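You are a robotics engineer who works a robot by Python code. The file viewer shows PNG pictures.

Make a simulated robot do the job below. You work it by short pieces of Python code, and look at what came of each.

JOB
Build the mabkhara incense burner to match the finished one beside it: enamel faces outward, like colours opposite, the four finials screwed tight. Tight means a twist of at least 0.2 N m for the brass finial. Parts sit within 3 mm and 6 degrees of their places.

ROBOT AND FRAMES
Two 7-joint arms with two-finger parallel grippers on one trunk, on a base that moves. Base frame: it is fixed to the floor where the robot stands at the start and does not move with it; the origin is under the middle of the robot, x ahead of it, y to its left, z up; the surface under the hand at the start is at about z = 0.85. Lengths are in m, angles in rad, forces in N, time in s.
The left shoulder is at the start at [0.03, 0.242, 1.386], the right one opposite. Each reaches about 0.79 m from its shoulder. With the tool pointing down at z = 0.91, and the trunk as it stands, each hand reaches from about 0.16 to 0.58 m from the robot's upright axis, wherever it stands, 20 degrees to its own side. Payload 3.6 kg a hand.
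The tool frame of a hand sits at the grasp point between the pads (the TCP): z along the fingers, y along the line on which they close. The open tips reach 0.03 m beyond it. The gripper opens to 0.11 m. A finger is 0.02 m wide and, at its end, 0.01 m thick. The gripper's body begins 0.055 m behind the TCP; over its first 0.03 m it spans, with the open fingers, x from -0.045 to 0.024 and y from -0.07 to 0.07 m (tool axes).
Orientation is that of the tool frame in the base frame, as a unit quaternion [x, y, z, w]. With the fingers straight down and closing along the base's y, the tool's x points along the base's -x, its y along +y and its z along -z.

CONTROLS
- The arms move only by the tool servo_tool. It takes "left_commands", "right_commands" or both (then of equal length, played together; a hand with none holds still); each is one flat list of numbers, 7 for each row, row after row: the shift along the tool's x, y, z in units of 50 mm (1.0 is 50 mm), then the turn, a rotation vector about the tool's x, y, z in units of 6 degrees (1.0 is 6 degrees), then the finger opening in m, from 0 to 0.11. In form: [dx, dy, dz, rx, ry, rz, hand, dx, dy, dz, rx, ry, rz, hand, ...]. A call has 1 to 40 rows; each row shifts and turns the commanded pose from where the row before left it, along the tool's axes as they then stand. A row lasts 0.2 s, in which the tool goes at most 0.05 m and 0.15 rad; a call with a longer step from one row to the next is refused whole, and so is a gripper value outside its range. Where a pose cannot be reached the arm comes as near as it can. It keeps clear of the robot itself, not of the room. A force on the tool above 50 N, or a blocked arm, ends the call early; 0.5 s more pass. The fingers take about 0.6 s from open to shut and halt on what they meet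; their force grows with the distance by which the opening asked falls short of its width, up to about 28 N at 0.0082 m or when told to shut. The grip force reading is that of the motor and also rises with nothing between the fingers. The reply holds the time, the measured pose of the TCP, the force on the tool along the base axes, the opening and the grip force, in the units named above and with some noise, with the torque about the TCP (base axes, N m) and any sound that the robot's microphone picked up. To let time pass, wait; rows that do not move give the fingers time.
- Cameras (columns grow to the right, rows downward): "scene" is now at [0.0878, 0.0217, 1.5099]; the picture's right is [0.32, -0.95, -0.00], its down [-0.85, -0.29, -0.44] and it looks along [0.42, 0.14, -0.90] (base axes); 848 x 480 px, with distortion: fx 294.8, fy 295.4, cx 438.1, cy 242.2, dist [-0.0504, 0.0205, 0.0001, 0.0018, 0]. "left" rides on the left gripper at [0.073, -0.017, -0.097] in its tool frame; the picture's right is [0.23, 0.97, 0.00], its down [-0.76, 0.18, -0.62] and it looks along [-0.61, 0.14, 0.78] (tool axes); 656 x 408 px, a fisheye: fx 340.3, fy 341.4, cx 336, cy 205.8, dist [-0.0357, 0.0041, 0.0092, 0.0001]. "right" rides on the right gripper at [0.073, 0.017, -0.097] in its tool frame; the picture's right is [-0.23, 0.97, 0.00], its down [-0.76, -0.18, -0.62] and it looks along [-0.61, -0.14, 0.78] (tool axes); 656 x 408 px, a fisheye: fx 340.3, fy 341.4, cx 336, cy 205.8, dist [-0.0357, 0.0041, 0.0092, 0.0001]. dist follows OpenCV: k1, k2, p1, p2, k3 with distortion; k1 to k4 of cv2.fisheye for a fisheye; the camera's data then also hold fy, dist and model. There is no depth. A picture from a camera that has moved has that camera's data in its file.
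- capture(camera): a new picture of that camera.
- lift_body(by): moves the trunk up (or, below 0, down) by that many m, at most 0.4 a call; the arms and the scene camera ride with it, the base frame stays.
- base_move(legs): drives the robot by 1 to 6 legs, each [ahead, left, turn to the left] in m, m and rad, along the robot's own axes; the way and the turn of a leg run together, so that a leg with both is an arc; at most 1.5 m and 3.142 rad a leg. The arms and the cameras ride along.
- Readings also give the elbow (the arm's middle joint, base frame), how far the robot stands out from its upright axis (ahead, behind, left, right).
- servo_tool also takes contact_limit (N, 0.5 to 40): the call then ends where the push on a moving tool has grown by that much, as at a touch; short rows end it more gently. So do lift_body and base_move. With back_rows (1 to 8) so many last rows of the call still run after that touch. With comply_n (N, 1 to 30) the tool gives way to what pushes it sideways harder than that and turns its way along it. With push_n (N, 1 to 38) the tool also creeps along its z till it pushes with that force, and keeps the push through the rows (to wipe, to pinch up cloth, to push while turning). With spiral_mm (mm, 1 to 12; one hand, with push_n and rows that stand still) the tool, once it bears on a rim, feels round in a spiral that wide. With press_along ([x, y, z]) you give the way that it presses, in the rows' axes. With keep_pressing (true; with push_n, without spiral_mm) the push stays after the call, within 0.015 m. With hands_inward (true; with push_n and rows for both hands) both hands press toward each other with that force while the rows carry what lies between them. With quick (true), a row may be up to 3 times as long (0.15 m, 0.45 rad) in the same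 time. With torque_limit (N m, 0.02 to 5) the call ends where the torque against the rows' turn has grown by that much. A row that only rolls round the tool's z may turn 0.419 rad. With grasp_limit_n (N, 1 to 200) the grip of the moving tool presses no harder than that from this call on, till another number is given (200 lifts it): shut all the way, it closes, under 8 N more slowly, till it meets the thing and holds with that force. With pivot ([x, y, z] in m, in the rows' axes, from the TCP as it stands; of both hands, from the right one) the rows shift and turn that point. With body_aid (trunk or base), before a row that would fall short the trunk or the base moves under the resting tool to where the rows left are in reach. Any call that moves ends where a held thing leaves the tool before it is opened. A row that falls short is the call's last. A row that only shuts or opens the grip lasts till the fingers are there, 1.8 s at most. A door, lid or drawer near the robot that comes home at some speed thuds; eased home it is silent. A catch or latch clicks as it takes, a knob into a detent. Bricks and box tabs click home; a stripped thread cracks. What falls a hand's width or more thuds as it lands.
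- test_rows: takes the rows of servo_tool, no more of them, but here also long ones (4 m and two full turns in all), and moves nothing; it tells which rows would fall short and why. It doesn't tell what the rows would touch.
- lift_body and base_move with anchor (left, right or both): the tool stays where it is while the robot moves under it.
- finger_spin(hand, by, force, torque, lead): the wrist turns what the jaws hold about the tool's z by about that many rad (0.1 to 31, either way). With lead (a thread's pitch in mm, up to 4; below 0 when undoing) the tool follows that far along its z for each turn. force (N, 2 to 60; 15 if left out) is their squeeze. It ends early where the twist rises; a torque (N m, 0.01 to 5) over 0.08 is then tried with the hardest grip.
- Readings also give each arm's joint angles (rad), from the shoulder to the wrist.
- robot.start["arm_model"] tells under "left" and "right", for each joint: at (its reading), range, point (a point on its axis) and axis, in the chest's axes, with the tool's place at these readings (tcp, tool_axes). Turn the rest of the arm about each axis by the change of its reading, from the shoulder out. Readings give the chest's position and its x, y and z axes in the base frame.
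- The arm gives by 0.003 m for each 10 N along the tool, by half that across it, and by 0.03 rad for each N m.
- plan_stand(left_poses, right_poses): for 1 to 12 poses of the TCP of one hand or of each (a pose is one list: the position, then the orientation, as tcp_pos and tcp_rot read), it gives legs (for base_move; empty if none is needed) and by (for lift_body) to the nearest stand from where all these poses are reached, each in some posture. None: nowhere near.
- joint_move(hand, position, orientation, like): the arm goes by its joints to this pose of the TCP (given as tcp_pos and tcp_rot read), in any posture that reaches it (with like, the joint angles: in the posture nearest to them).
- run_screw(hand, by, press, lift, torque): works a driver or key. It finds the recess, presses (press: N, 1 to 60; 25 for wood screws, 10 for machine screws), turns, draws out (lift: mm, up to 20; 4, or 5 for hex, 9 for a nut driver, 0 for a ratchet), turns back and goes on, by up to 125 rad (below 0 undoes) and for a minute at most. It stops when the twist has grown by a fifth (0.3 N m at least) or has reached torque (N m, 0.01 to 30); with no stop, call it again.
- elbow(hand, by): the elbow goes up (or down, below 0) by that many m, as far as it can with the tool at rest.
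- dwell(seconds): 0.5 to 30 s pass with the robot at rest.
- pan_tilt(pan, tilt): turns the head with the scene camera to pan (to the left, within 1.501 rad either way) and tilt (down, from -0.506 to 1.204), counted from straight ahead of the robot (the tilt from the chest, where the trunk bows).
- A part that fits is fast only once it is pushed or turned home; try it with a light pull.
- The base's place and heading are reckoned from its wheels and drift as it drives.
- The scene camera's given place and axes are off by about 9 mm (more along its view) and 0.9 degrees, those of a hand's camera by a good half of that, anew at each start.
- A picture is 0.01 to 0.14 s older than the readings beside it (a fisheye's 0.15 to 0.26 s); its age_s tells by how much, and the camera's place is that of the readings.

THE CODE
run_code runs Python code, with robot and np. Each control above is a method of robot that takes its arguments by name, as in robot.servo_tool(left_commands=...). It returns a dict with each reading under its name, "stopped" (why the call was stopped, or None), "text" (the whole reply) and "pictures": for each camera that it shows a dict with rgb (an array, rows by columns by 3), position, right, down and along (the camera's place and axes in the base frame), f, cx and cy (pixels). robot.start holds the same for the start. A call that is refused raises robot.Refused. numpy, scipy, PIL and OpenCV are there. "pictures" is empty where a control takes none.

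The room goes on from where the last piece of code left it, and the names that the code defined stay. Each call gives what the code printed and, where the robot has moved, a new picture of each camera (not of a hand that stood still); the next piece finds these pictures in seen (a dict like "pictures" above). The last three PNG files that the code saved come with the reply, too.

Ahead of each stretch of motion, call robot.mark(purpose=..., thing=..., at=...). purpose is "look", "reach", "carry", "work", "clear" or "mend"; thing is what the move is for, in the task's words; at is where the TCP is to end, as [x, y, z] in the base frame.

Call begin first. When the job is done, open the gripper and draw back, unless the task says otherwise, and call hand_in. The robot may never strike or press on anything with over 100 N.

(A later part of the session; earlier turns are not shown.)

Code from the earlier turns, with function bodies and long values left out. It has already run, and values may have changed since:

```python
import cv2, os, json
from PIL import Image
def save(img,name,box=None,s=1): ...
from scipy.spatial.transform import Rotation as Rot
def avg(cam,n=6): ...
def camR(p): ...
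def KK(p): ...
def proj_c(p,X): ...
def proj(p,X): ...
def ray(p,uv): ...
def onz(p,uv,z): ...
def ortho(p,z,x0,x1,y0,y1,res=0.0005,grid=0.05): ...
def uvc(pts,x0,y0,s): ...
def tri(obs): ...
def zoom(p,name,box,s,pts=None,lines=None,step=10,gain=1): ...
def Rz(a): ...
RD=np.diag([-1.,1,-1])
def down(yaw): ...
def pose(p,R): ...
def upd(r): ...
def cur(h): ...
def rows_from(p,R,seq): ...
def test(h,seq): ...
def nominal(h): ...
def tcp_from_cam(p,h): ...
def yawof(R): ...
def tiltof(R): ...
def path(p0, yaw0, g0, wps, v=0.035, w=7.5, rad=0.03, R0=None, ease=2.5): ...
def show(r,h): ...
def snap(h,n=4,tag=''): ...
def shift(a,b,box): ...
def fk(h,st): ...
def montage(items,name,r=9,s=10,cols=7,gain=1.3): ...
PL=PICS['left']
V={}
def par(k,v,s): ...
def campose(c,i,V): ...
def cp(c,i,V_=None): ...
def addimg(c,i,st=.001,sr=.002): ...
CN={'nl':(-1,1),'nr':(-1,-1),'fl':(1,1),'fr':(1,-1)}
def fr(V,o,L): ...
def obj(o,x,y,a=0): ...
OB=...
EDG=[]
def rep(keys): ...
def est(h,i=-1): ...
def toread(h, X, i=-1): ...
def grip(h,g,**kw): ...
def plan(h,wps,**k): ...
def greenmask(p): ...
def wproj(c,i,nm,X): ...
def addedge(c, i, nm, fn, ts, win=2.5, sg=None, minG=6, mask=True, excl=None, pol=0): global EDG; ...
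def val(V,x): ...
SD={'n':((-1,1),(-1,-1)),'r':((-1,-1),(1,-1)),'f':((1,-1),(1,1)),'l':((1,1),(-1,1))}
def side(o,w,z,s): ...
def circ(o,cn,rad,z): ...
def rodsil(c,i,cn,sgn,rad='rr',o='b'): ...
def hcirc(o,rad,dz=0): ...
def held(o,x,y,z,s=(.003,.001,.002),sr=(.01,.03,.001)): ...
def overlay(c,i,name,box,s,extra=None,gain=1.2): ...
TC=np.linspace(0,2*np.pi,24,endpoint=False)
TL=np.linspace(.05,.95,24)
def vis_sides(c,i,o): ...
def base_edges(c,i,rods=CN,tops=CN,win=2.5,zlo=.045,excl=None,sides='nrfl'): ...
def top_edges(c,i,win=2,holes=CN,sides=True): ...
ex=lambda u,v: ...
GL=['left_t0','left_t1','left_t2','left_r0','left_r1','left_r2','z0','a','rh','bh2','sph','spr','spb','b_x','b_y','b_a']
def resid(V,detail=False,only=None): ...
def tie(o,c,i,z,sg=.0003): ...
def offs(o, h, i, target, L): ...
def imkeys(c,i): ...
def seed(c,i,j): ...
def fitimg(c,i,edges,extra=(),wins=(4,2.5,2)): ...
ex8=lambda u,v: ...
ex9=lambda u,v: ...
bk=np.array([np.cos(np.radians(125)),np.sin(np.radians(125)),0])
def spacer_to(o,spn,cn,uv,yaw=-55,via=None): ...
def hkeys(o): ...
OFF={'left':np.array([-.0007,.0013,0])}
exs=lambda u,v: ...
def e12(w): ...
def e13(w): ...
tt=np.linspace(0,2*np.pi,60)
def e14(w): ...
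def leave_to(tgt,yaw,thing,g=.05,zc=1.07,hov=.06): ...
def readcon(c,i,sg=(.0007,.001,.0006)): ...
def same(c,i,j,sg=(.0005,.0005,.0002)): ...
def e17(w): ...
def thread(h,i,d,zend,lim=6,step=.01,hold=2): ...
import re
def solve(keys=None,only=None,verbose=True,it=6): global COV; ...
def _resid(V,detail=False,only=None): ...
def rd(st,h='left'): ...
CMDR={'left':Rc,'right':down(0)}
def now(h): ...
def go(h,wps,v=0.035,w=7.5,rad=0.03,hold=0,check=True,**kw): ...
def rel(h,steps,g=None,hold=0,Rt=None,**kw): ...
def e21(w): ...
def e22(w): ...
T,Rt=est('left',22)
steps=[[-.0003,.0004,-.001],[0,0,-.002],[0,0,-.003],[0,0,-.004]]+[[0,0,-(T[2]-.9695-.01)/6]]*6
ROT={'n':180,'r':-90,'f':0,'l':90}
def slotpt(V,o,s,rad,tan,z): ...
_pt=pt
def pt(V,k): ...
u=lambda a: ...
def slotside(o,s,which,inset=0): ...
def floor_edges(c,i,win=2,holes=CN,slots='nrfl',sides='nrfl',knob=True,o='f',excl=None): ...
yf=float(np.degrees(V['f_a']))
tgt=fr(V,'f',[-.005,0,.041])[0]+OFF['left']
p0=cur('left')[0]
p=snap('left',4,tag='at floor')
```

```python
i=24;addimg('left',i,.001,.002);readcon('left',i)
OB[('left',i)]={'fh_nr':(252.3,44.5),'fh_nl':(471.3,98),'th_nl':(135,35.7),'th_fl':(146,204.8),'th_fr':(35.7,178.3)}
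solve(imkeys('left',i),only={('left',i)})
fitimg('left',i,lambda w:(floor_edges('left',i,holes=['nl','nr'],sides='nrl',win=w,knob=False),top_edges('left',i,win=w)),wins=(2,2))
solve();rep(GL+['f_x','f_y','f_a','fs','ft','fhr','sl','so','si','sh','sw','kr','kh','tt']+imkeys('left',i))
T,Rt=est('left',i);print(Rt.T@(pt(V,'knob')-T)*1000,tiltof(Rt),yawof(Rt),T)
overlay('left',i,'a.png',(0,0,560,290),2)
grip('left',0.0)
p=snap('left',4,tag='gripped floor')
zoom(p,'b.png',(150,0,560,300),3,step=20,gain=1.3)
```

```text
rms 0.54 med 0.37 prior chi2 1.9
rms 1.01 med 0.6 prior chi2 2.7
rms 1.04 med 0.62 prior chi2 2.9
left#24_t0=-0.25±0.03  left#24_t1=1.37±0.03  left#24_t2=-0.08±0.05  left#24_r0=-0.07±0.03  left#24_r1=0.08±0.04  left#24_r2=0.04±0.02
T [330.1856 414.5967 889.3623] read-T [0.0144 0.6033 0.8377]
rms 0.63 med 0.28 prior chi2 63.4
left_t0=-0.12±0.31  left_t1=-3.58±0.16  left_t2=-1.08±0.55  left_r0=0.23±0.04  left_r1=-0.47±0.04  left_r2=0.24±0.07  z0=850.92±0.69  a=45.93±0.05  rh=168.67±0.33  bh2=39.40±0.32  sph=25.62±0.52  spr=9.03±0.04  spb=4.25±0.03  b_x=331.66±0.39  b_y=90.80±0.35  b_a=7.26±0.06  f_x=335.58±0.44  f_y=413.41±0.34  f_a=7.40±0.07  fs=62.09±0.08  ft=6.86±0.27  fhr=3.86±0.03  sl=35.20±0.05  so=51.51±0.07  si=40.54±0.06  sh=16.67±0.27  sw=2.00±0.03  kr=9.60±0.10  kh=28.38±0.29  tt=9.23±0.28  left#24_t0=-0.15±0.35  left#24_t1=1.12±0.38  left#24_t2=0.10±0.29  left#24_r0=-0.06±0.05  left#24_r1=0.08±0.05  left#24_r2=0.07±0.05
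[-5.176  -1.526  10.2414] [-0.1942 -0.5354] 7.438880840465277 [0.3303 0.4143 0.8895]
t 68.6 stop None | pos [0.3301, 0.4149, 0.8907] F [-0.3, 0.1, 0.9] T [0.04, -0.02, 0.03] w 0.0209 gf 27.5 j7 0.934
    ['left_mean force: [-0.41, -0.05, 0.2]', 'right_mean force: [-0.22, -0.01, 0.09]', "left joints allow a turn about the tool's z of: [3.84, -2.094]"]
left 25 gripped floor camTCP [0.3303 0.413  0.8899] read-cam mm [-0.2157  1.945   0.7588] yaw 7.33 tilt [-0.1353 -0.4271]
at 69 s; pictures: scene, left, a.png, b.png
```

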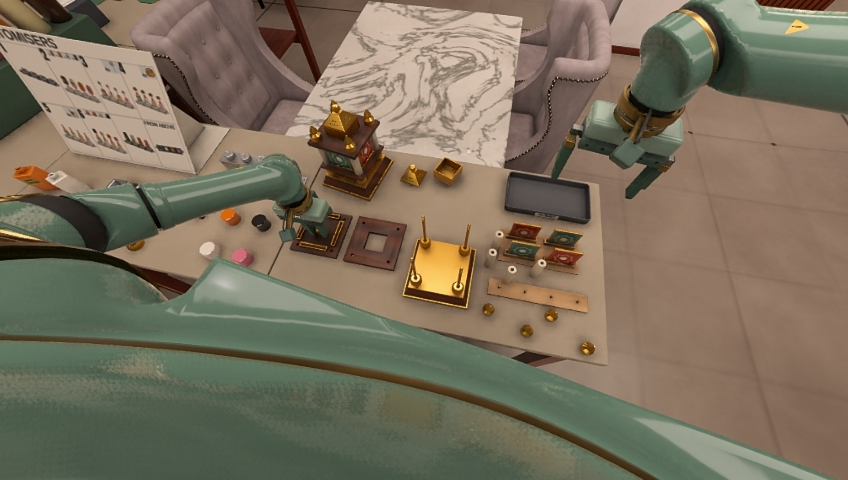

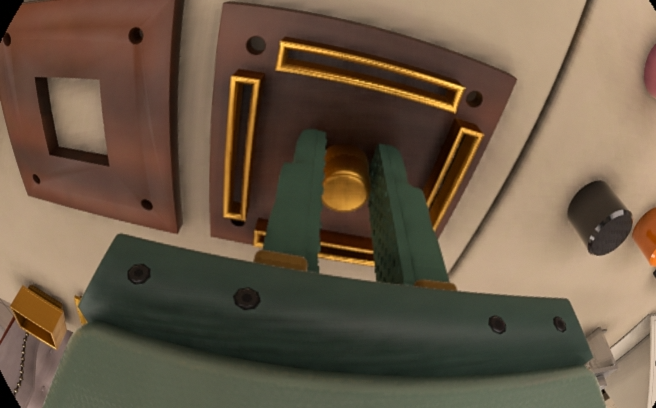

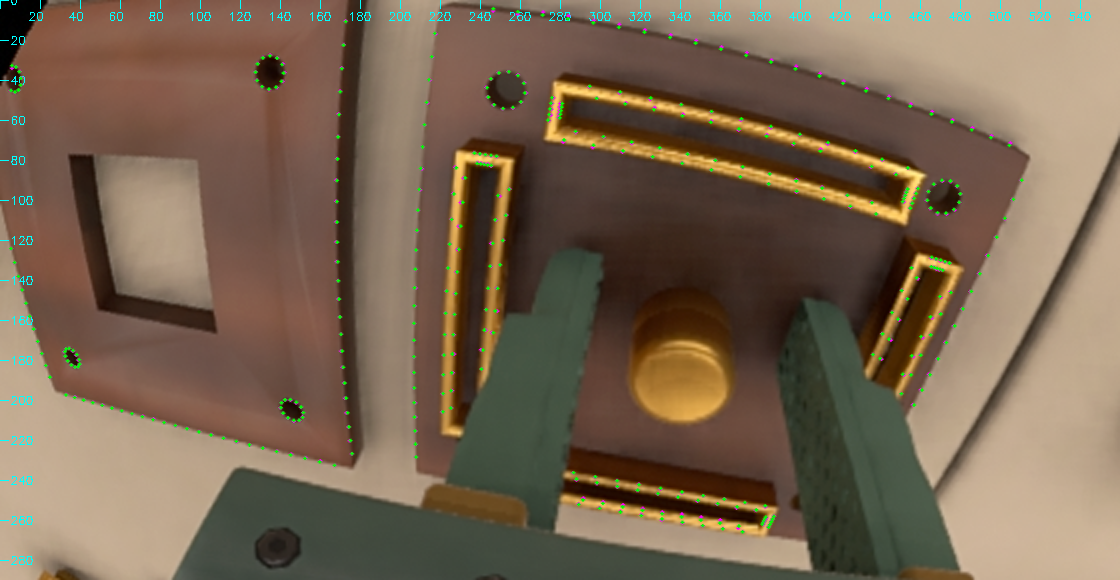

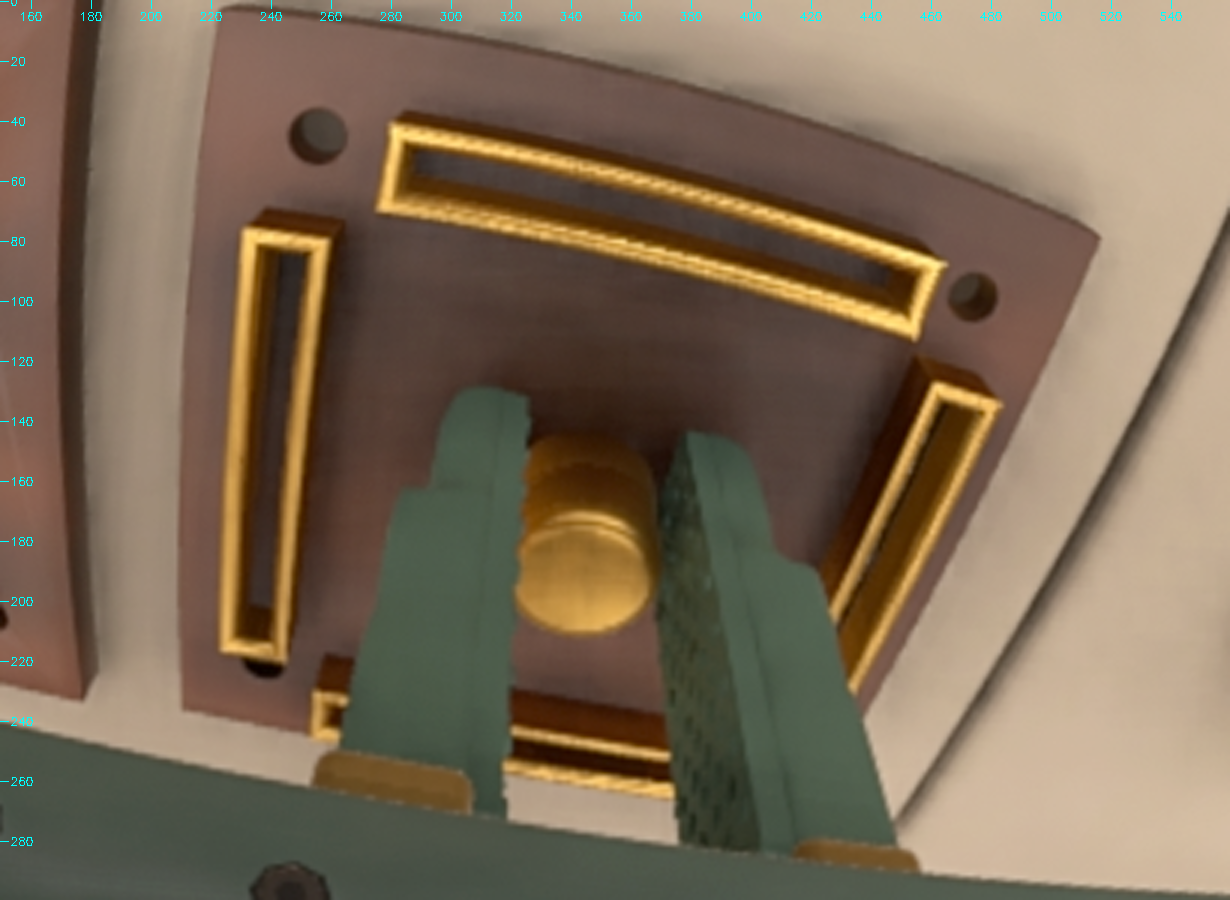

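```python
_fr=fr
def fr(V,o,L):
    if o[0]=='H':
        return np.atleast_2d(L)@(Rot.from_rotvec([V[o+'_r0'],V[o+'_r1'],V[o+'_r2']]).as_matrix()@RD).T+[V[o+'_X'],V[o+'_Y'],V[o+'_Z']]
    return _fr(V,o,L)
def floor_edges(c,i,win=2,holes=CN,slots='nrfl',sides='nrfl',knob=False,o='f',excl=None):
    P=o if o[0]=='H' else ''
    for s in sides: addedge(c,i,P+'f'+s,side(o,'fs','ft',s),TL,win,excl=excl)
    for k in holes: addedge(c,i,P+'fh'+k,circ(o,k,'fhr','ft'),TC,min(win,4),sg=.2,excl=excl)
    for s in slots:
        for wh in 'oipm':
            for ins in(0,1):
                addedge(c,i,P+f'sl{s}{wh}{ins}',slotside(o,s,wh,ins),TL[::2] if wh in'oi' else np.array([.3,.4,.5,.6,.7]),min(win,1.5),excl=excl,sg=.5)
def allk(o): return [o+'_'+k for k in('X','Y','Z','r0','r1','r2')]
EDG=[e for e in EDG if not(e[:3]==('left',24,'fn'))]
i=25;seed('left',i,24);readcon('left',i);same('left',24,25)
T,Rt=est('left',24);X=Rt.T@(fr(V,'f',[0,0,0])[0]-T)
held('Hf',X[0],X[1]+.0012,X[2],s=(.002,.002,.001),sr=(.02,.02,.03))
fitimg('left',i,lambda w:(floor_edges('left',i,holes=['nl','nr'],sides='rl',slots='nrl' if w<3 else '',win=w,o='Hf'),top_edges('left',i,win=2)),wins=(4,2,2),extra=allk('Hf'))
overlay('left',i,'a.png',(180,0,560,290),3)
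# landmarks
par('ch',.073,.005);par('cr',.01,.002);par('cb',.004,.002);par('fnh',.043,.005)
for k,(x,y) in enumerate([(.44,-.012),(.385,-.01),(.355,-.06),(.39,-.117)]): obj(f'c{k+1}',x,y)
for k,(x,y) in enumerate([(.27,-.035),(.25,-.12),(.3,-.165),(.255,-.245)]): obj(f'fin{k+1}',x,y)
obj('strip',.34,-.135,7);par('stl',.113,.01);par('stw',.02,.01);par('sth',.003,.003)
_pt2=pt
def pt(V,k):
    if re.fullmatch(r'c\d',k): return fr(V,k,[0,0,V['ch']])[0]
    if re.fullmatch(r'fin\d',k): return fr(V,k,[0,0,V['fnh']])[0]
    if k.startswith('strip_'): s=CN[k[6:]];return fr(V,'strip',[s[0]*V['stw'],s[1]*V['stl'],V['sth']])[0]
    return _pt2(V,k)
OB[('scene',0)].update({k:tuple(uvc(v,390,150,5)[0]) for k,v in {'c1':(547,421),'c2':(513,511),'c3':(611,598),'c4':(760,566),'strip_nl':(487,718),'strip_fl':(497,641),'strip_nr':(988,812),'strip_fr':(991,732)}.items()})
OB[('left',12)].update({'c2':(294,121.3),'c3':(231.7,138.3),'c4':(228,196.6),'strip_fl':(270.5,80.5),'strip_nl':(240.5,60)})
OB[('left',13)].update({'c2':(287.3,136.6),'c3':(221,155),'c4':(219,215),'strip_fl':(263.3,89),'strip_nl':(231.5,67.5),'strip_fr':(172,225)})
OB[('left',14)].update({'c3':(183,231.3),'c1':(324,258.3),'fin1':(124.5,104),'fin2':(68.5,171),'fin3':(98.5,233.5),'fin4':(50.5,245.5)})
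OB[('left',21)].update({'c2':(237,190.3),'c3':(187.7,203.2),'c4':(191.5,245.3)})
OB[('left',17)].update({'fin1':(267,107),'fin3':(211,204),'fin2':(197.3,152.5),'fin4':(152.5,217),'strip_nl':(306.5,110),'strip_fr':(231,244.3),'strip_nr':(208,232)})
OB[('left',7)]={'c1':(339.3,261.8),'fin1':(222.5,173.8),'fin2':(170.5,209),'fin3':(186.5,247)}
montage([(f'{i} {k}',PL[i],v) for i in(7,12,13,14,17,21) for k,v in OB[('left',i)].items() if k[0] in 'cs' or k.startswith('fin')],'b.png',cols=8,r=8)
```

```text
rms 0.56 med 0.31 prior chi2 1.2
rms 0.56 med 0.3 prior chi2 1.1
left#25_t0=0.29±0.14  left#25_t1=0.99±0.09  left#25_t2=-0.10±0.16  left#25_r0=-0.03±0.05  left#25_r1=0.04±0.06  left#25_r2=0.04±0.05  Hf_X=-5.30±0.05  Hf_Y=-0.04±0.03  Hf_Z=38.85±0.07  Hf_r0=-0.18±0.10  Hf_r1=-0.21±0.11  Hf_r2=0.07±0.04
T [330.6024 413.9444 889.84  ] read-T [-0.5024  0.9556  0.86  ]
at 69 s; pictures: a.png, b.png
```

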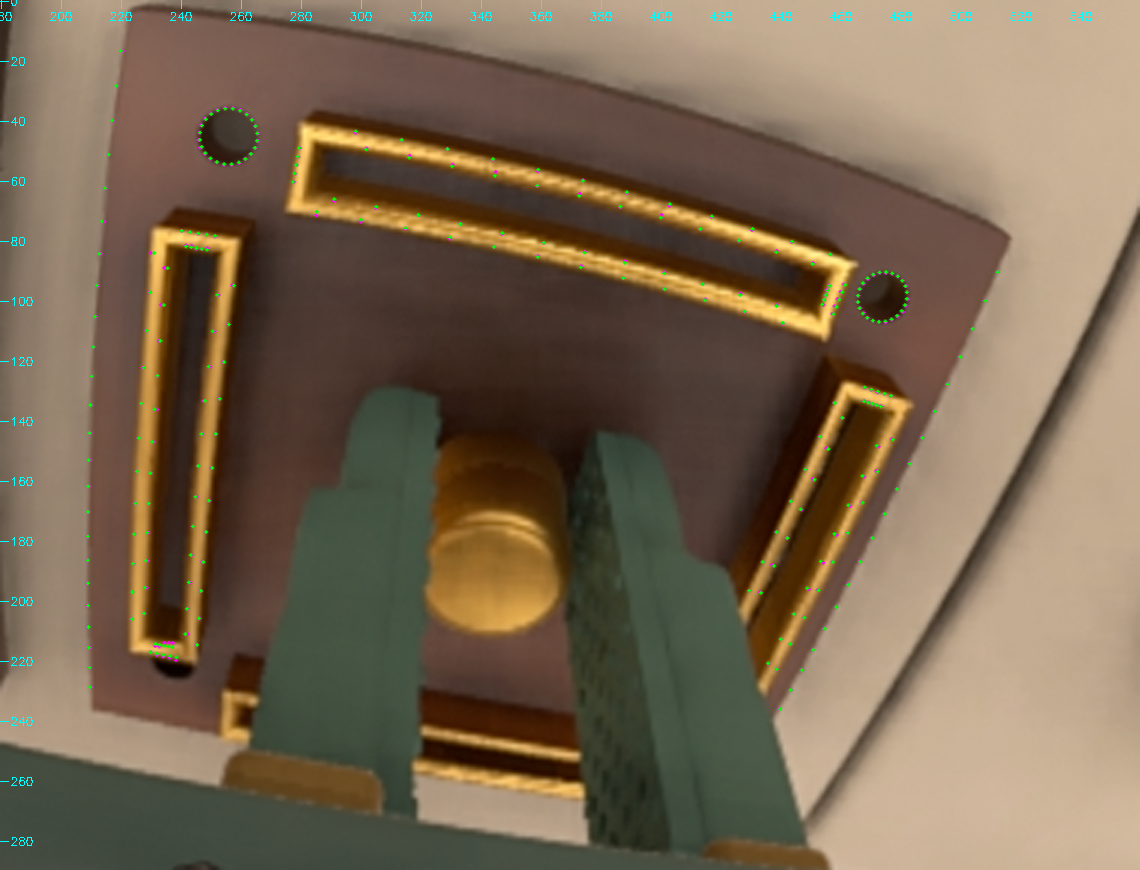

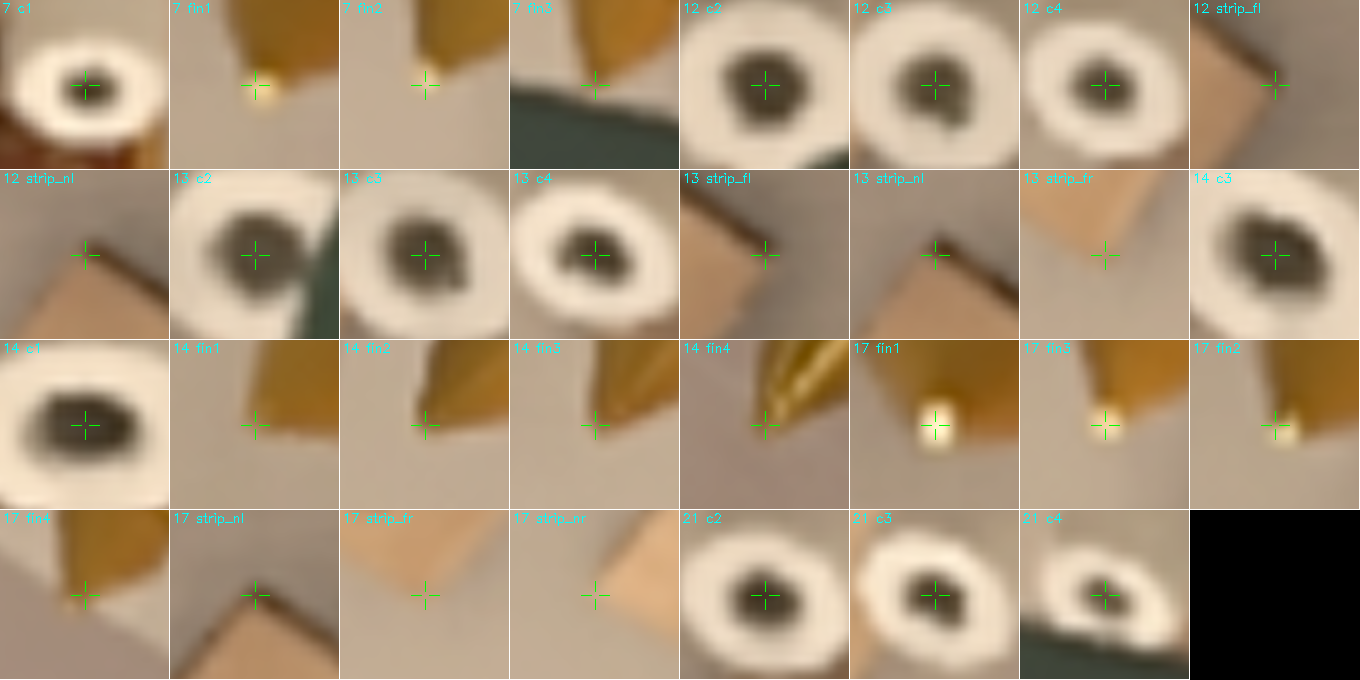

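```python
solve()
def col_edges(c,i,ks,win=2,excl=None):
    for k in ks: addedge(c,i,'top'+k,circ(k,None,'cr','ch'),TC,win,excl=excl,sg=.3)
def strip_edges(c,i,win=2,sides='nfr',excl=None):
    for s in sides:
        a,b=np.array(SD[s])
        addedge(c,i,'strip'+s,lambda V,t,a=a,b=b:fr(V,'strip',np.c_[(a+(b-a)*t[:,None])*[V['stw'],V['stl']],np.full(len(t),V['sth'])]),TL if s in'nf' else TL[::3],win,excl=excl,sg=.4)
for i in(12,13,21,22): col_edges('left',i,['c2','c3','c4'])
col_edges('left',14,['c1','c3']);col_edges('left',7,['c1'])
solve()
rep(['ch','cr','fnh','stl','stw','sth','strip_x','strip_y','strip_a']+[f'{o}{k}_{a}' for o in('c','fin') for k in(1,2,3,4) for a in'xy']);rep(GL+allk('Hf'))
def tool_for(o,X,Robj):
    # tool pose that puts the held object's frame at X, Robj
    Ro=Rot.from_rotvec([V[o+'_r0'],V[o+'_r1'],V[o+'_r2']]).as_matrix()@RD
    Rt=Robj@Ro.T;return X-Rt@[V[o+'_X'],V[o+'_Y'],V[o+'_Z']],Rt
Tt,Rtt=tool_for('Hf',fr(V,'b',[0,0,V['rh']+.010])[0],Rz(np.degrees(V['b_a'])));print(Tt,yawof(Rtt),tiltof(Rtt))
CMDR['left']=Rot.from_rotvec(np.radians([-.33,0,0])).as_matrix()@CMDR['left'];print(tiltof(CMDR['left']))
tgt=Tt+OFF['left'];p0=cur('left')[0];yw=float(yawof(Rtt))
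robot.mark(purpose='carry',thing='floor plate',at=[float(tgt[0]),float(tgt[1]),float(V['z0']+.065+V['Hf_Z'])])
r=go('left',[(p0+[0,0,.05],yw,0),([tgt[0],.30,tgt[2]+.012],yw,0),(tgt+[0,.03,.012],yw,0),(tgt,yw,0)],rad=.05,hold=2,v=.03)
p=snap('left',6,tag='floor over rods')
zoom(p,'a.png',(0,0,656,300),2,step=20,gain=1.3)
```

```text
rms 0.62 med 0.28 prior chi2 65.3
rms 0.65 med 0.29 prior chi2 67.4
ch=73.92±0.50  cr=9.07±0.08  fnh=42.02±0.84  stl=114.79±0.46  stw=19.00±0.23  sth=2.82±1.16  strip_x=351.39±0.62  strip_y=-139.35±0.92  strip_a=7.42±0.14  c1_x=435.14±0.58  c1_y=-11.88±0.54  c2_x=388.03±0.46  c2_y=-9.22±0.49  c3_x=360.63±0.46  c3_y=-62.44±0.57  c4_x=398.18±0.54  c4_y=-116.97±0.68  fin1_x=279.58±0.52  fin1_y=-38.82±0.74  fin2_x=260.69±0.61  fin2_y=-129.53±1.05  fin3_x=310.70±0.67  fin3_y=-173.98±1.24  fin4_x=266.41±0.81  fin4_y=-256.14±1.63
left_t0=-0.16±0.28  left_t1=-3.58±0.15  left_t2=-1.10±0.47  left_r0=0.23±0.03  left_r1=-0.46±0.04  left_r2=0.24±0.06  z0=850.96±0.59  a=45.94±0.05  rh=168.61±0.31  bh2=39.30±0.31  sph=25.60±0.49  spr=9.03±0.04  spb=4.25±0.03  b_x=331.64±0.37  b_y=90.76±0.33  b_a=7.27±0.06  Hf_X=-5.30±0.29  Hf_Y=-0.05±0.11  Hf_Z=38.82±0.53  Hf_r0=-0.18±0.11  Hf_r1=-0.27±0.12  Hf_r2=0.07±0.07
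[0.3265 0.0903 1.0684] 7.3398557545821665 [-0.2483 -0.2113]
[ 0.   -0.33]
t 72.5 stop None | pos [0.3267, 0.0927, 1.0668] F [0.4, 0.1, -1.5] T [0.03, 0.04, 0.04] w 0.0209 gf 28.2 j7 2.353
    ['left_mean force: [-0.08, 0.01, -1.81]', 'right_mean force: [-0.07, -0.34, 0.12]', "left joints allow a turn about the tool's z of: [5.585, -0.698]"]
left 26 floor over rods camTCP [0.3265 0.0915 1.0661] read-cam mm [0.186  1.2453 0.6712] yaw 7.41 tilt [-0.2343 -0.1857]
at 73 s; pictures: scene, left, a.png
```

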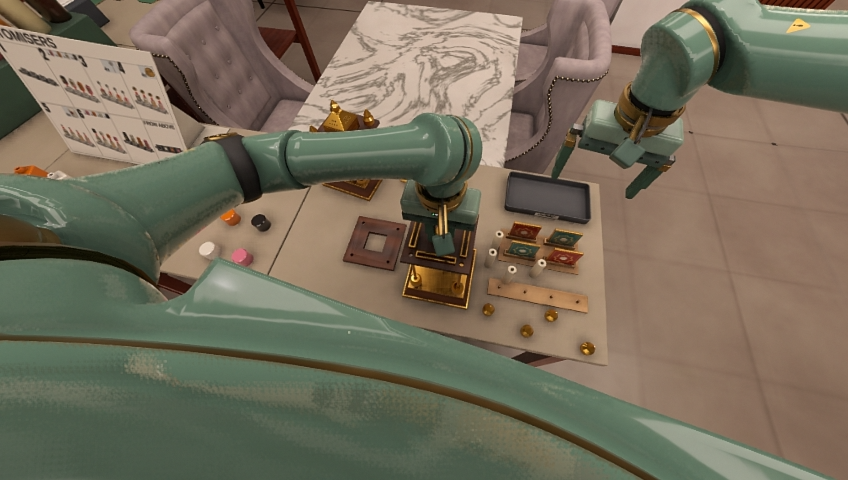

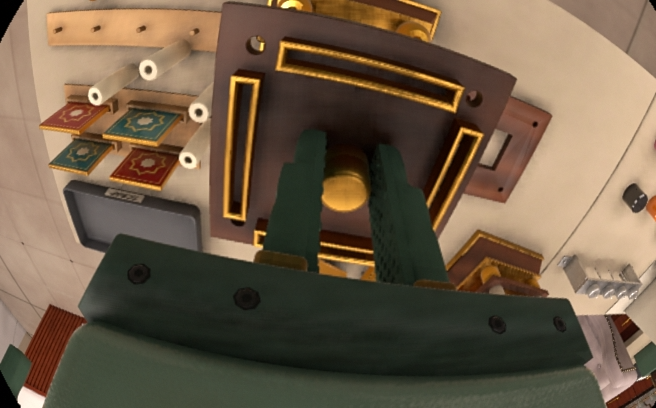

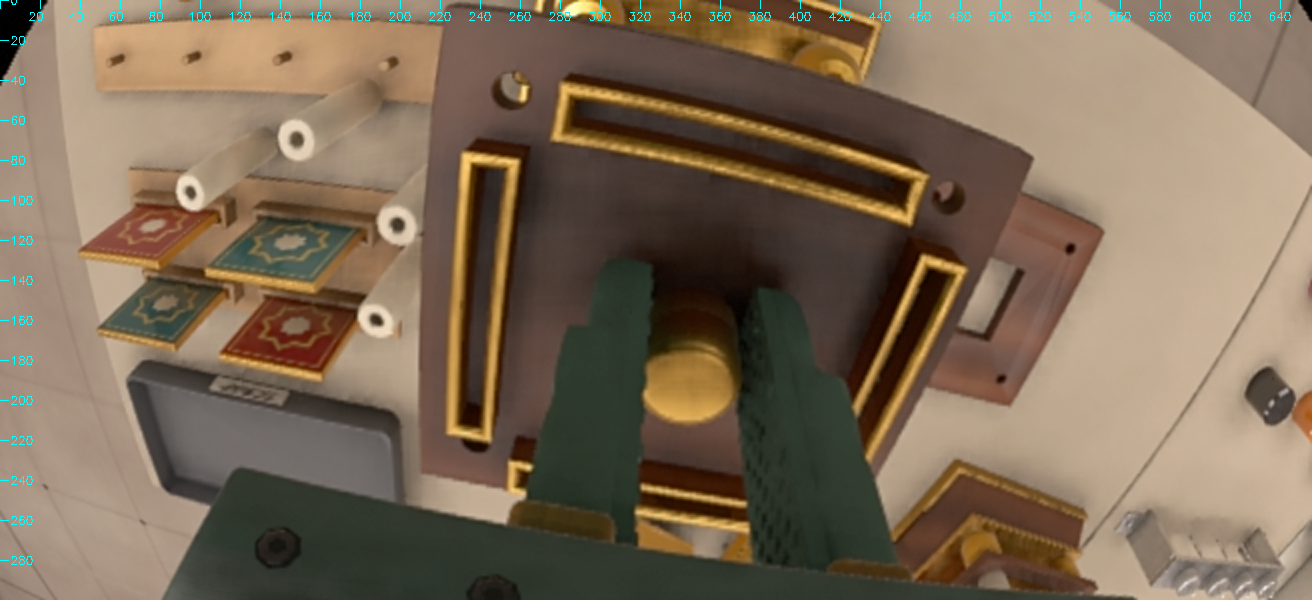

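```python
i=26;addimg('left',i,.001,.002);readcon('left',i)
OB[('left',i)]={'c1':(187.7,159.7),'c2':(198.3,112),'c3':(148,69.3),'c4':(94.7,95.7),'th_nl':(535,123.7),'th_fl':(500,189.3),'strip_fr':(48.5,45.5)}
solve(imkeys('left',i),only={('left',i)})
def inpoly(P):
    P=np.array(P,np.float32);return lambda u,v:cv2.pointPolygonTest(P,(float(u),float(v)),True)>-2.5
def plate_poly(c,i,o,w,z):
    return np.vstack([wproj(c,i,'H',side(o,w,z,s)(V,np.linspace(0,1,12))) for s in 'nrfl'])
exp=inpoly(plate_poly('left',i,'Hf',.0625,.003))
def e26(w):
    col_edges('left',i,['c1','c2','c3','c4'],win=w,excl=exp)
    for s in 'nfl': addedge('left',i,'t'+s,side('t','ts','tt',s),TL,w,excl=exp)
    for k in('nl','fl'): addedge('left',i,'th'+k,circ('t',k,'thr','tt'),TC[::2],1.5,sg=.25)
    for s in 'nl': addedge('left',i,'b2'+s,side('b','bs2','bh2',s),TL,1.5,excl=exp)
    addedge('left',i,'b1l',side('b','bs','bh1','l'),TL,1.5,excl=exp)
    floor_edges('left',i,holes=['nl','nr'],sides='rl',slots='nrl',win=2,o='Hf')
fitimg('left',i,e26,wins=(2,2),extra=allk('Hf'))
solve();rep(allk('Hf')+imkeys('left',i))
def plate_off(h,i,o,zz=0):
    T,Rt=est(h,i);Hs=np.array([T+Rt@fr(V,o,[s[0]*V['a'],s[1]*V['a'],zz])[0] for s in CN.values()]);Rs=np.array([pt(V,'rt_'+k) for k in CN])
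    D=Rs-Hs;c=Hs.mean(0);r=(Hs-c)[:,:2];ang=(r[:,0]*D[:,1]-r[:,1]*D[:,0]).sum()/(r**2).sum()
    print('per hole',D*1000,'\nmean',D.mean(0)*1000,'yaw',np.degrees(ang));return D.mean(0),ang,c
D,ang,cH=plate_off('left',i,'Hf')
exx=[('w',circ('b',k,'rtr','rh')(V,tt)) for k in CN]+[('w',circ('b',k,'rr',lambda V:V['rh']-.001)(V,tt)) for k in CN]+[('H',circ('Hf',k,'fhr',0)(V,tt)) for k in CN]
overlay('left',i,'a.png',(235,25,280,65),20,extra=exx);overlay('left',i,'b.png',(30,0,570,220),2.5,extra=exx)
zoom(PL[i],'c.png',(235,25,280,65),20)
```

```text
rms 1.23 med 0.58 prior chi2 1.2
rms 0.99 med 0.54 prior chi2 3.7
rms 1.02 med 0.54 prior chi2 3.7
left#26_t0=0.36±0.26  left#26_t1=0.85±0.22  left#26_t2=1.03±0.14  left#26_r0=-0.03±0.04  left#26_r1=-0.02±0.08  left#26_r2=-0.14±0.03  Hf_X=-5.30±0.05  Hf_Y=-0.09±0.03  Hf_Z=38.71±0.07  Hf_r0=-0.23±0.10  Hf_r1=-0.33±0.11  Hf_r2=-0.02±0.04
T [ 326.8695   92.3001 1067.1546] read-T [-0.1695  0.3999 -0.3546]
rms 0.68 med 0.3 prior chi2 70.7
Hf_X=-5.36±0.27  Hf_Y=-0.05±0.11  Hf_Z=38.83±0.51  Hf_r0=-0.21±0.08  Hf_r1=-0.34±0.09  Hf_r2=0.04±0.07  left#26_t0=0.31±0.37  left#26_t1=0.65±0.42  left#26_t2=0.97±0.30  left#26_r0=-0.01±0.06  left#26_r1=-0.03±0.08  left#26_r2=-0.14±0.04
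per hole [[-0.3242 -1.9497 -8.7709]
 [-0.2521 -1.9405 -8.7117]
 [-0.3332 -1.8774 -8.9492]
 [-0.2611 -1.8683 -8.89  ]] 
mean [-0.2926 -1.909  -8.8305] yaw 0.04538255112248607
at 73 s; pictures: a.png, b.png, c.png
```

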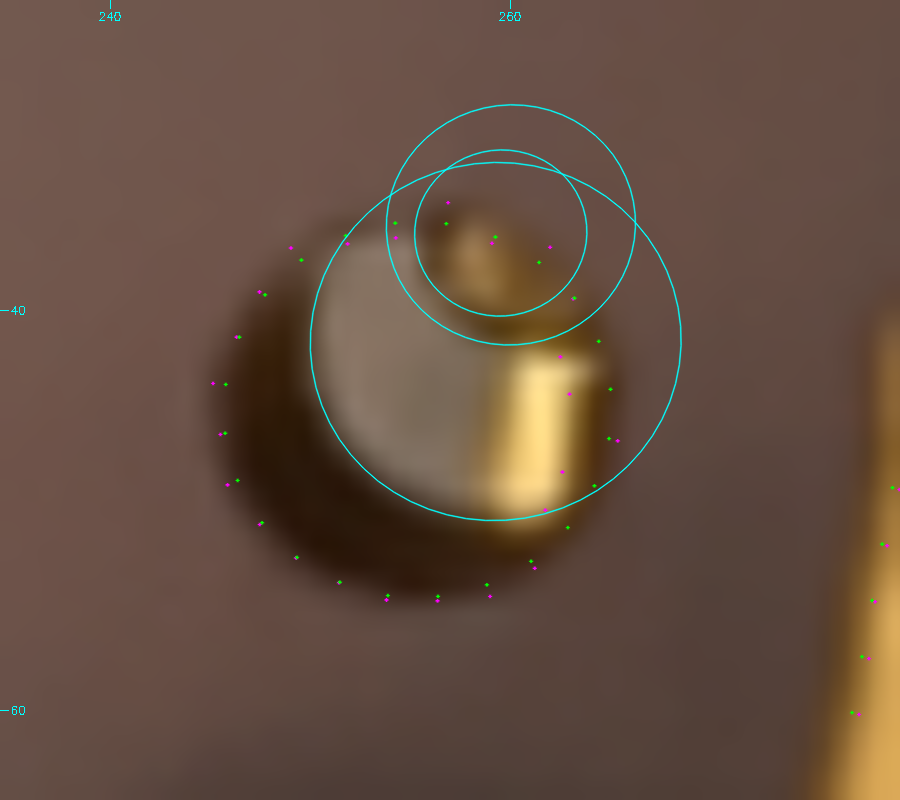

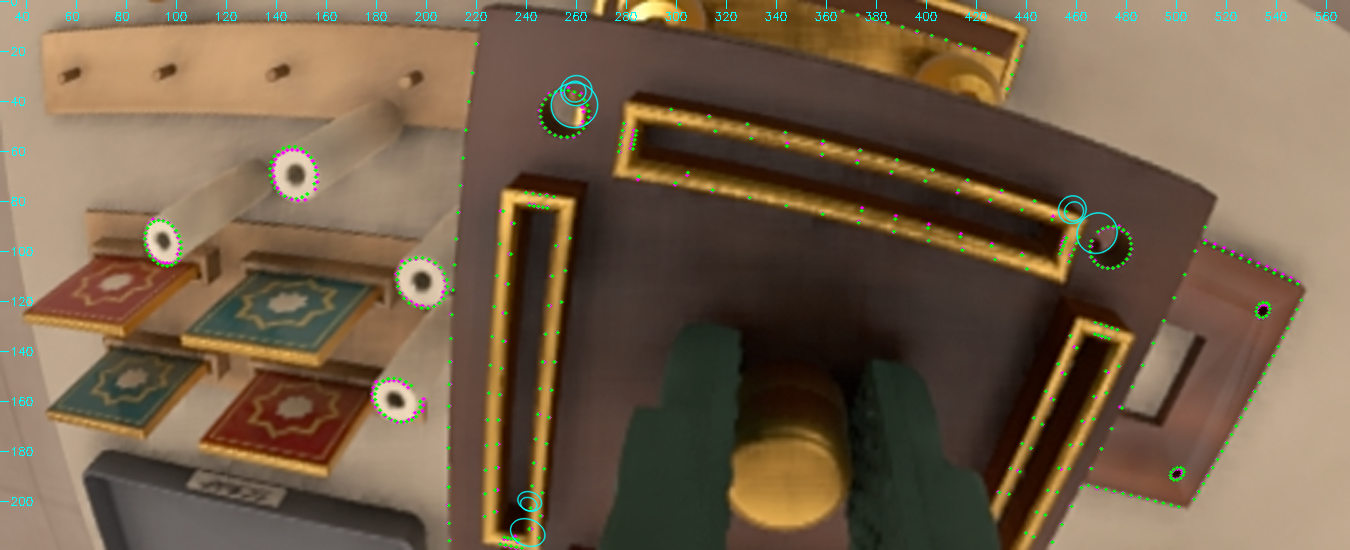

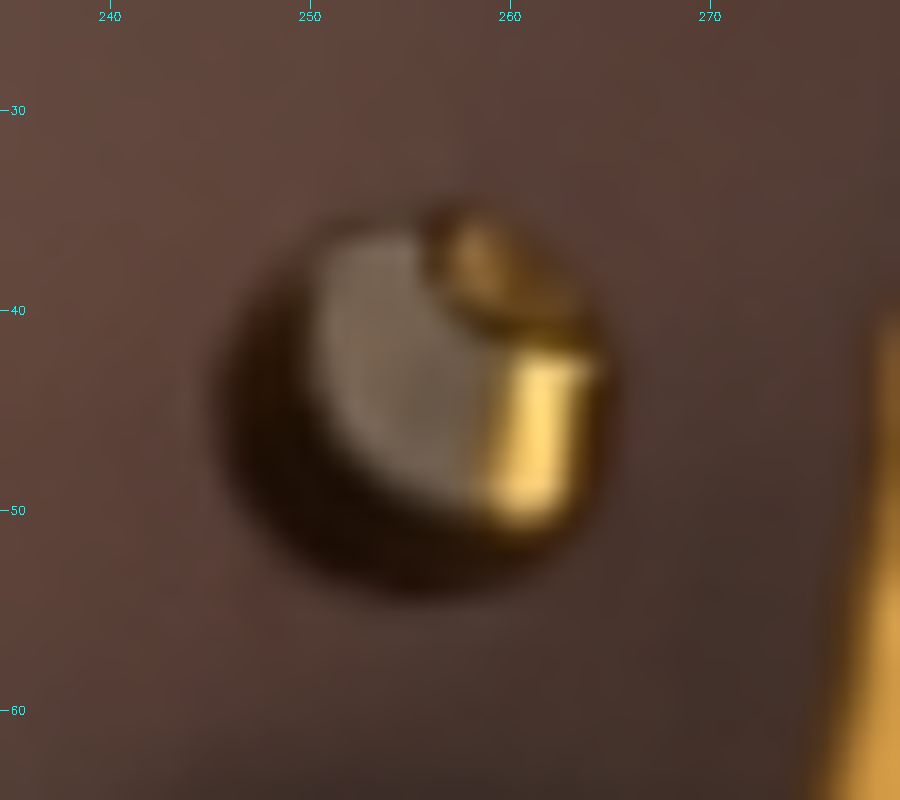

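```python
EDG=[e for e in EDG if not(e[:3]==('left',26,'tn'))]
r=rel('left',[[-.0002,-.001,-.003],[-.0001,-.0004,-.0035]],hold=3)
p=snap('left',8,tag='floor near tips');i=27;seed('left',i,26);readcon('left',i)
OB[('left',i)]={}
del OB[('left',i)]
exp=inpoly(plate_poly('left',i,'Hf',.0625,.003))
def e27(w):
    col_edges('left',i,['c1','c2','c3','c4'],win=w,excl=exp)
    for s in 'fl': addedge('left',i,'t'+s,side('t','ts','tt',s),TL,w,excl=exp)
    for k in('nl','fl'): addedge('left',i,'th'+k,circ('t',k,'thr','tt'),TC[::2],1.5,sg=.25)
    for s in 'nl': addedge('left',i,'b2'+s,side('b','bs2','bh2',s),TL,1.5,excl=exp)
    addedge('left',i,'b1l',side('b','bs','bh1','l'),TL,1.5,excl=exp)
    floor_edges('left',i,holes=['nl'],sides='rl',slots='nrl',win=2,o='Hf')
fitimg('left',i,e27,wins=(3,2,2))
D,ang,cH=plate_off('left',i,'Hf')
exx=[('w',circ('b',k,'rtr','rh')(V,tt)) for k in CN]+[('w',circ('b',k,'rr',lambda V:V['rh']-.001)(V,tt)) for k in CN]+[('H',circ('Hf',k,'fhr',0)(V,tt)) for k in CN]
overlay('left',i,'a.png',(235,25,280,65),16,extra=exx);overlay('left',i,'b.png',(452,78,497,118),16,extra=exx)
A=np.hstack([np.array(Image.open(f)) for f in('a.png','b.png')]);save(A,'a.png')
zoom(PL[i],'b.png',(235,25,280,65),16);zoom(PL[i],'c.png',(452,78,497,118),16)
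A=np.hstack([np.array(Image.open(f)) for f in('b.png','c.png')]);save(A,'b.png');os.remove('c.png')
```

```text
t 73.6 stop None | pos [0.3259, 0.0899, 1.0619] F [0.2, 0.4, -1.4] T [0.01, 0.02, -0.02] w 0.0209 gf 28.1 j7 2.337
    ['left_mean force: [-0.25, 0.29, -2.0]', 'right_mean force: [-0.11, 0.22, 0.1]', "left joints allow a turn about the tool's z of: [5.585, -0.698]"]
left 27 floor near tips camTCP [0.3262 0.0896 1.0622] read-cam mm [-0.343   0.3305 -0.2803] yaw 7.38 tilt [-0.2242 -0.0995]
rms 0.85 med 0.41 prior chi2 4.5
rms 0.85 med 0.41 prior chi2 4.5
left#27_t0=0.22±0.26  left#27_t1=1.05±0.22  left#27_t2=-1.10±0.14  left#27_r0=-0.18±0.05  left#27_r1=-0.06±0.08  left#27_r2=-0.02±0.03
T [ 326.4599   90.6155 1061.0828] read-T [-0.5599 -0.7155  0.8172]
per hole [[ 0.0818 -0.3291 -2.6638]
 [ 0.0036 -0.3391 -2.7488]
 [ 0.0921 -0.4075 -2.8866]
 [ 0.0139 -0.4175 -2.9715]] 
mean [ 0.0479 -0.3733 -2.8177] yaw -0.04923525995823608
at 74 s; pictures: scene, left, a.png, b.png
```

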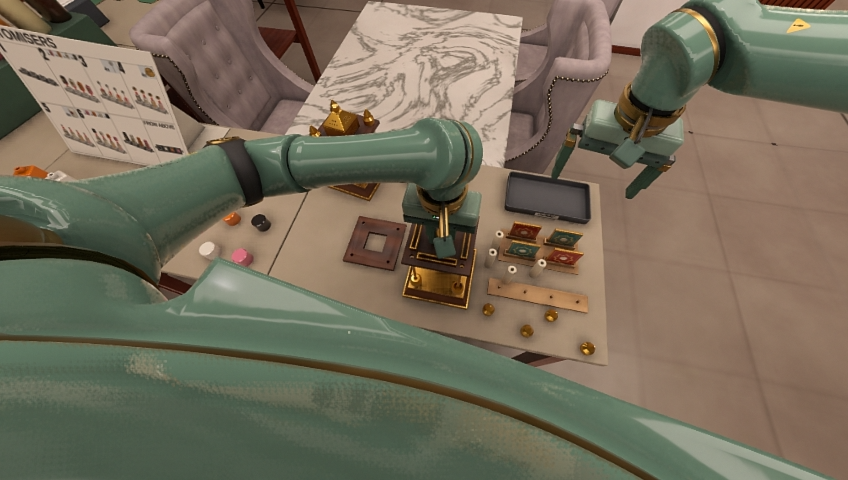

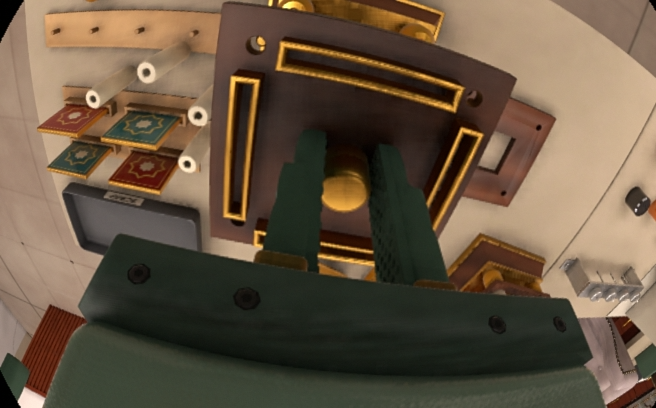

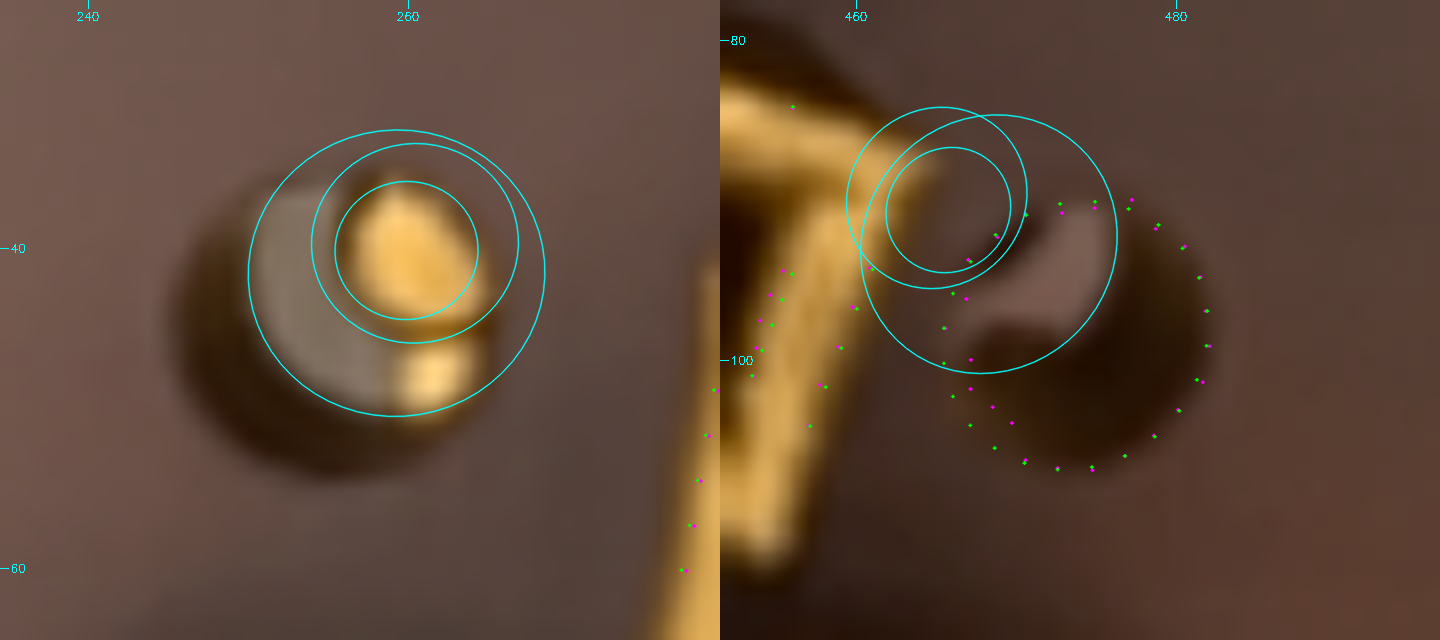

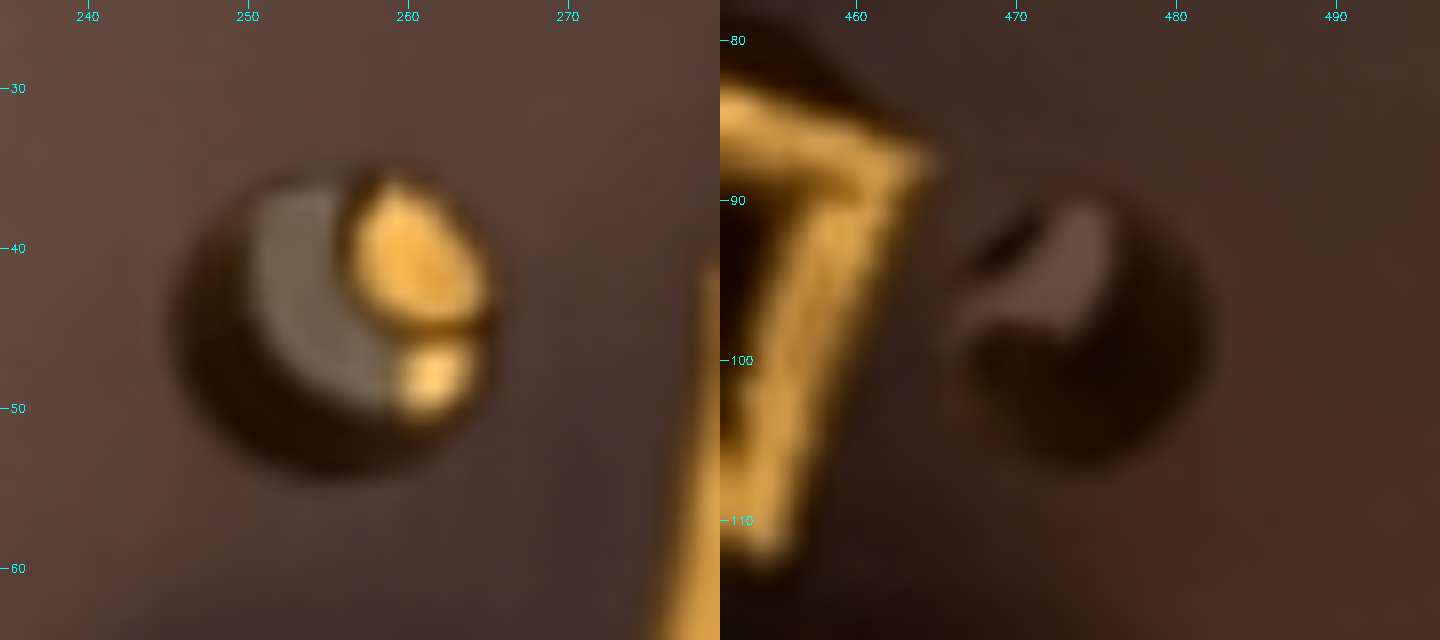

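```python
p0=cur('left')[0]
steps=[[0,.0001,-.0015]]+[[0,0,-.002]]*3+[[0,0,-.003],[0,0,-.004]]+[[0,0,-.0088]]*10+[[0,0,-.002]]*3
r=rel('left',steps,contact_limit=7,hold=2)
print((cur('left')[0]-p0)*1000,np.sum(steps,0))
p=snap('left',4,tag='floor down')
zoom(p,'a.png',(0,0,656,300),2,step=20,gain=1.3)
```

```text
t 75.9 stop stopped in row 8 (left hand): the force on the tool changed by as much as was asked; the commanded pose now lies on the row's line, as far along as the tool got | pos [0.3261, 0.0895, 1.0433] F [0.0, -0.2, -2.2] T [-0.04, 0.01, -0.01] w 0.0209 gf 28.1 j7 2.283
    ["left joints allow a turn about the tool's z of: [5.411, -0.698]", "stopped in row 8 (left hand): the force on the tool changed by as much as was asked; the commanded pose now lies on the row's line, as far along as the tool got"]
[  0.2  -0.4 -18.6] [ 0.      0.0001 -0.1085]
left 28 floor down camTCP [0.3276 0.0883 1.0444] read-cam mm [-1.4957  1.2095 -1.097 ] yaw 7.42 tilt [-0.1816 -0.1768]
at 76 s; pictures: scene, left, a.png
```

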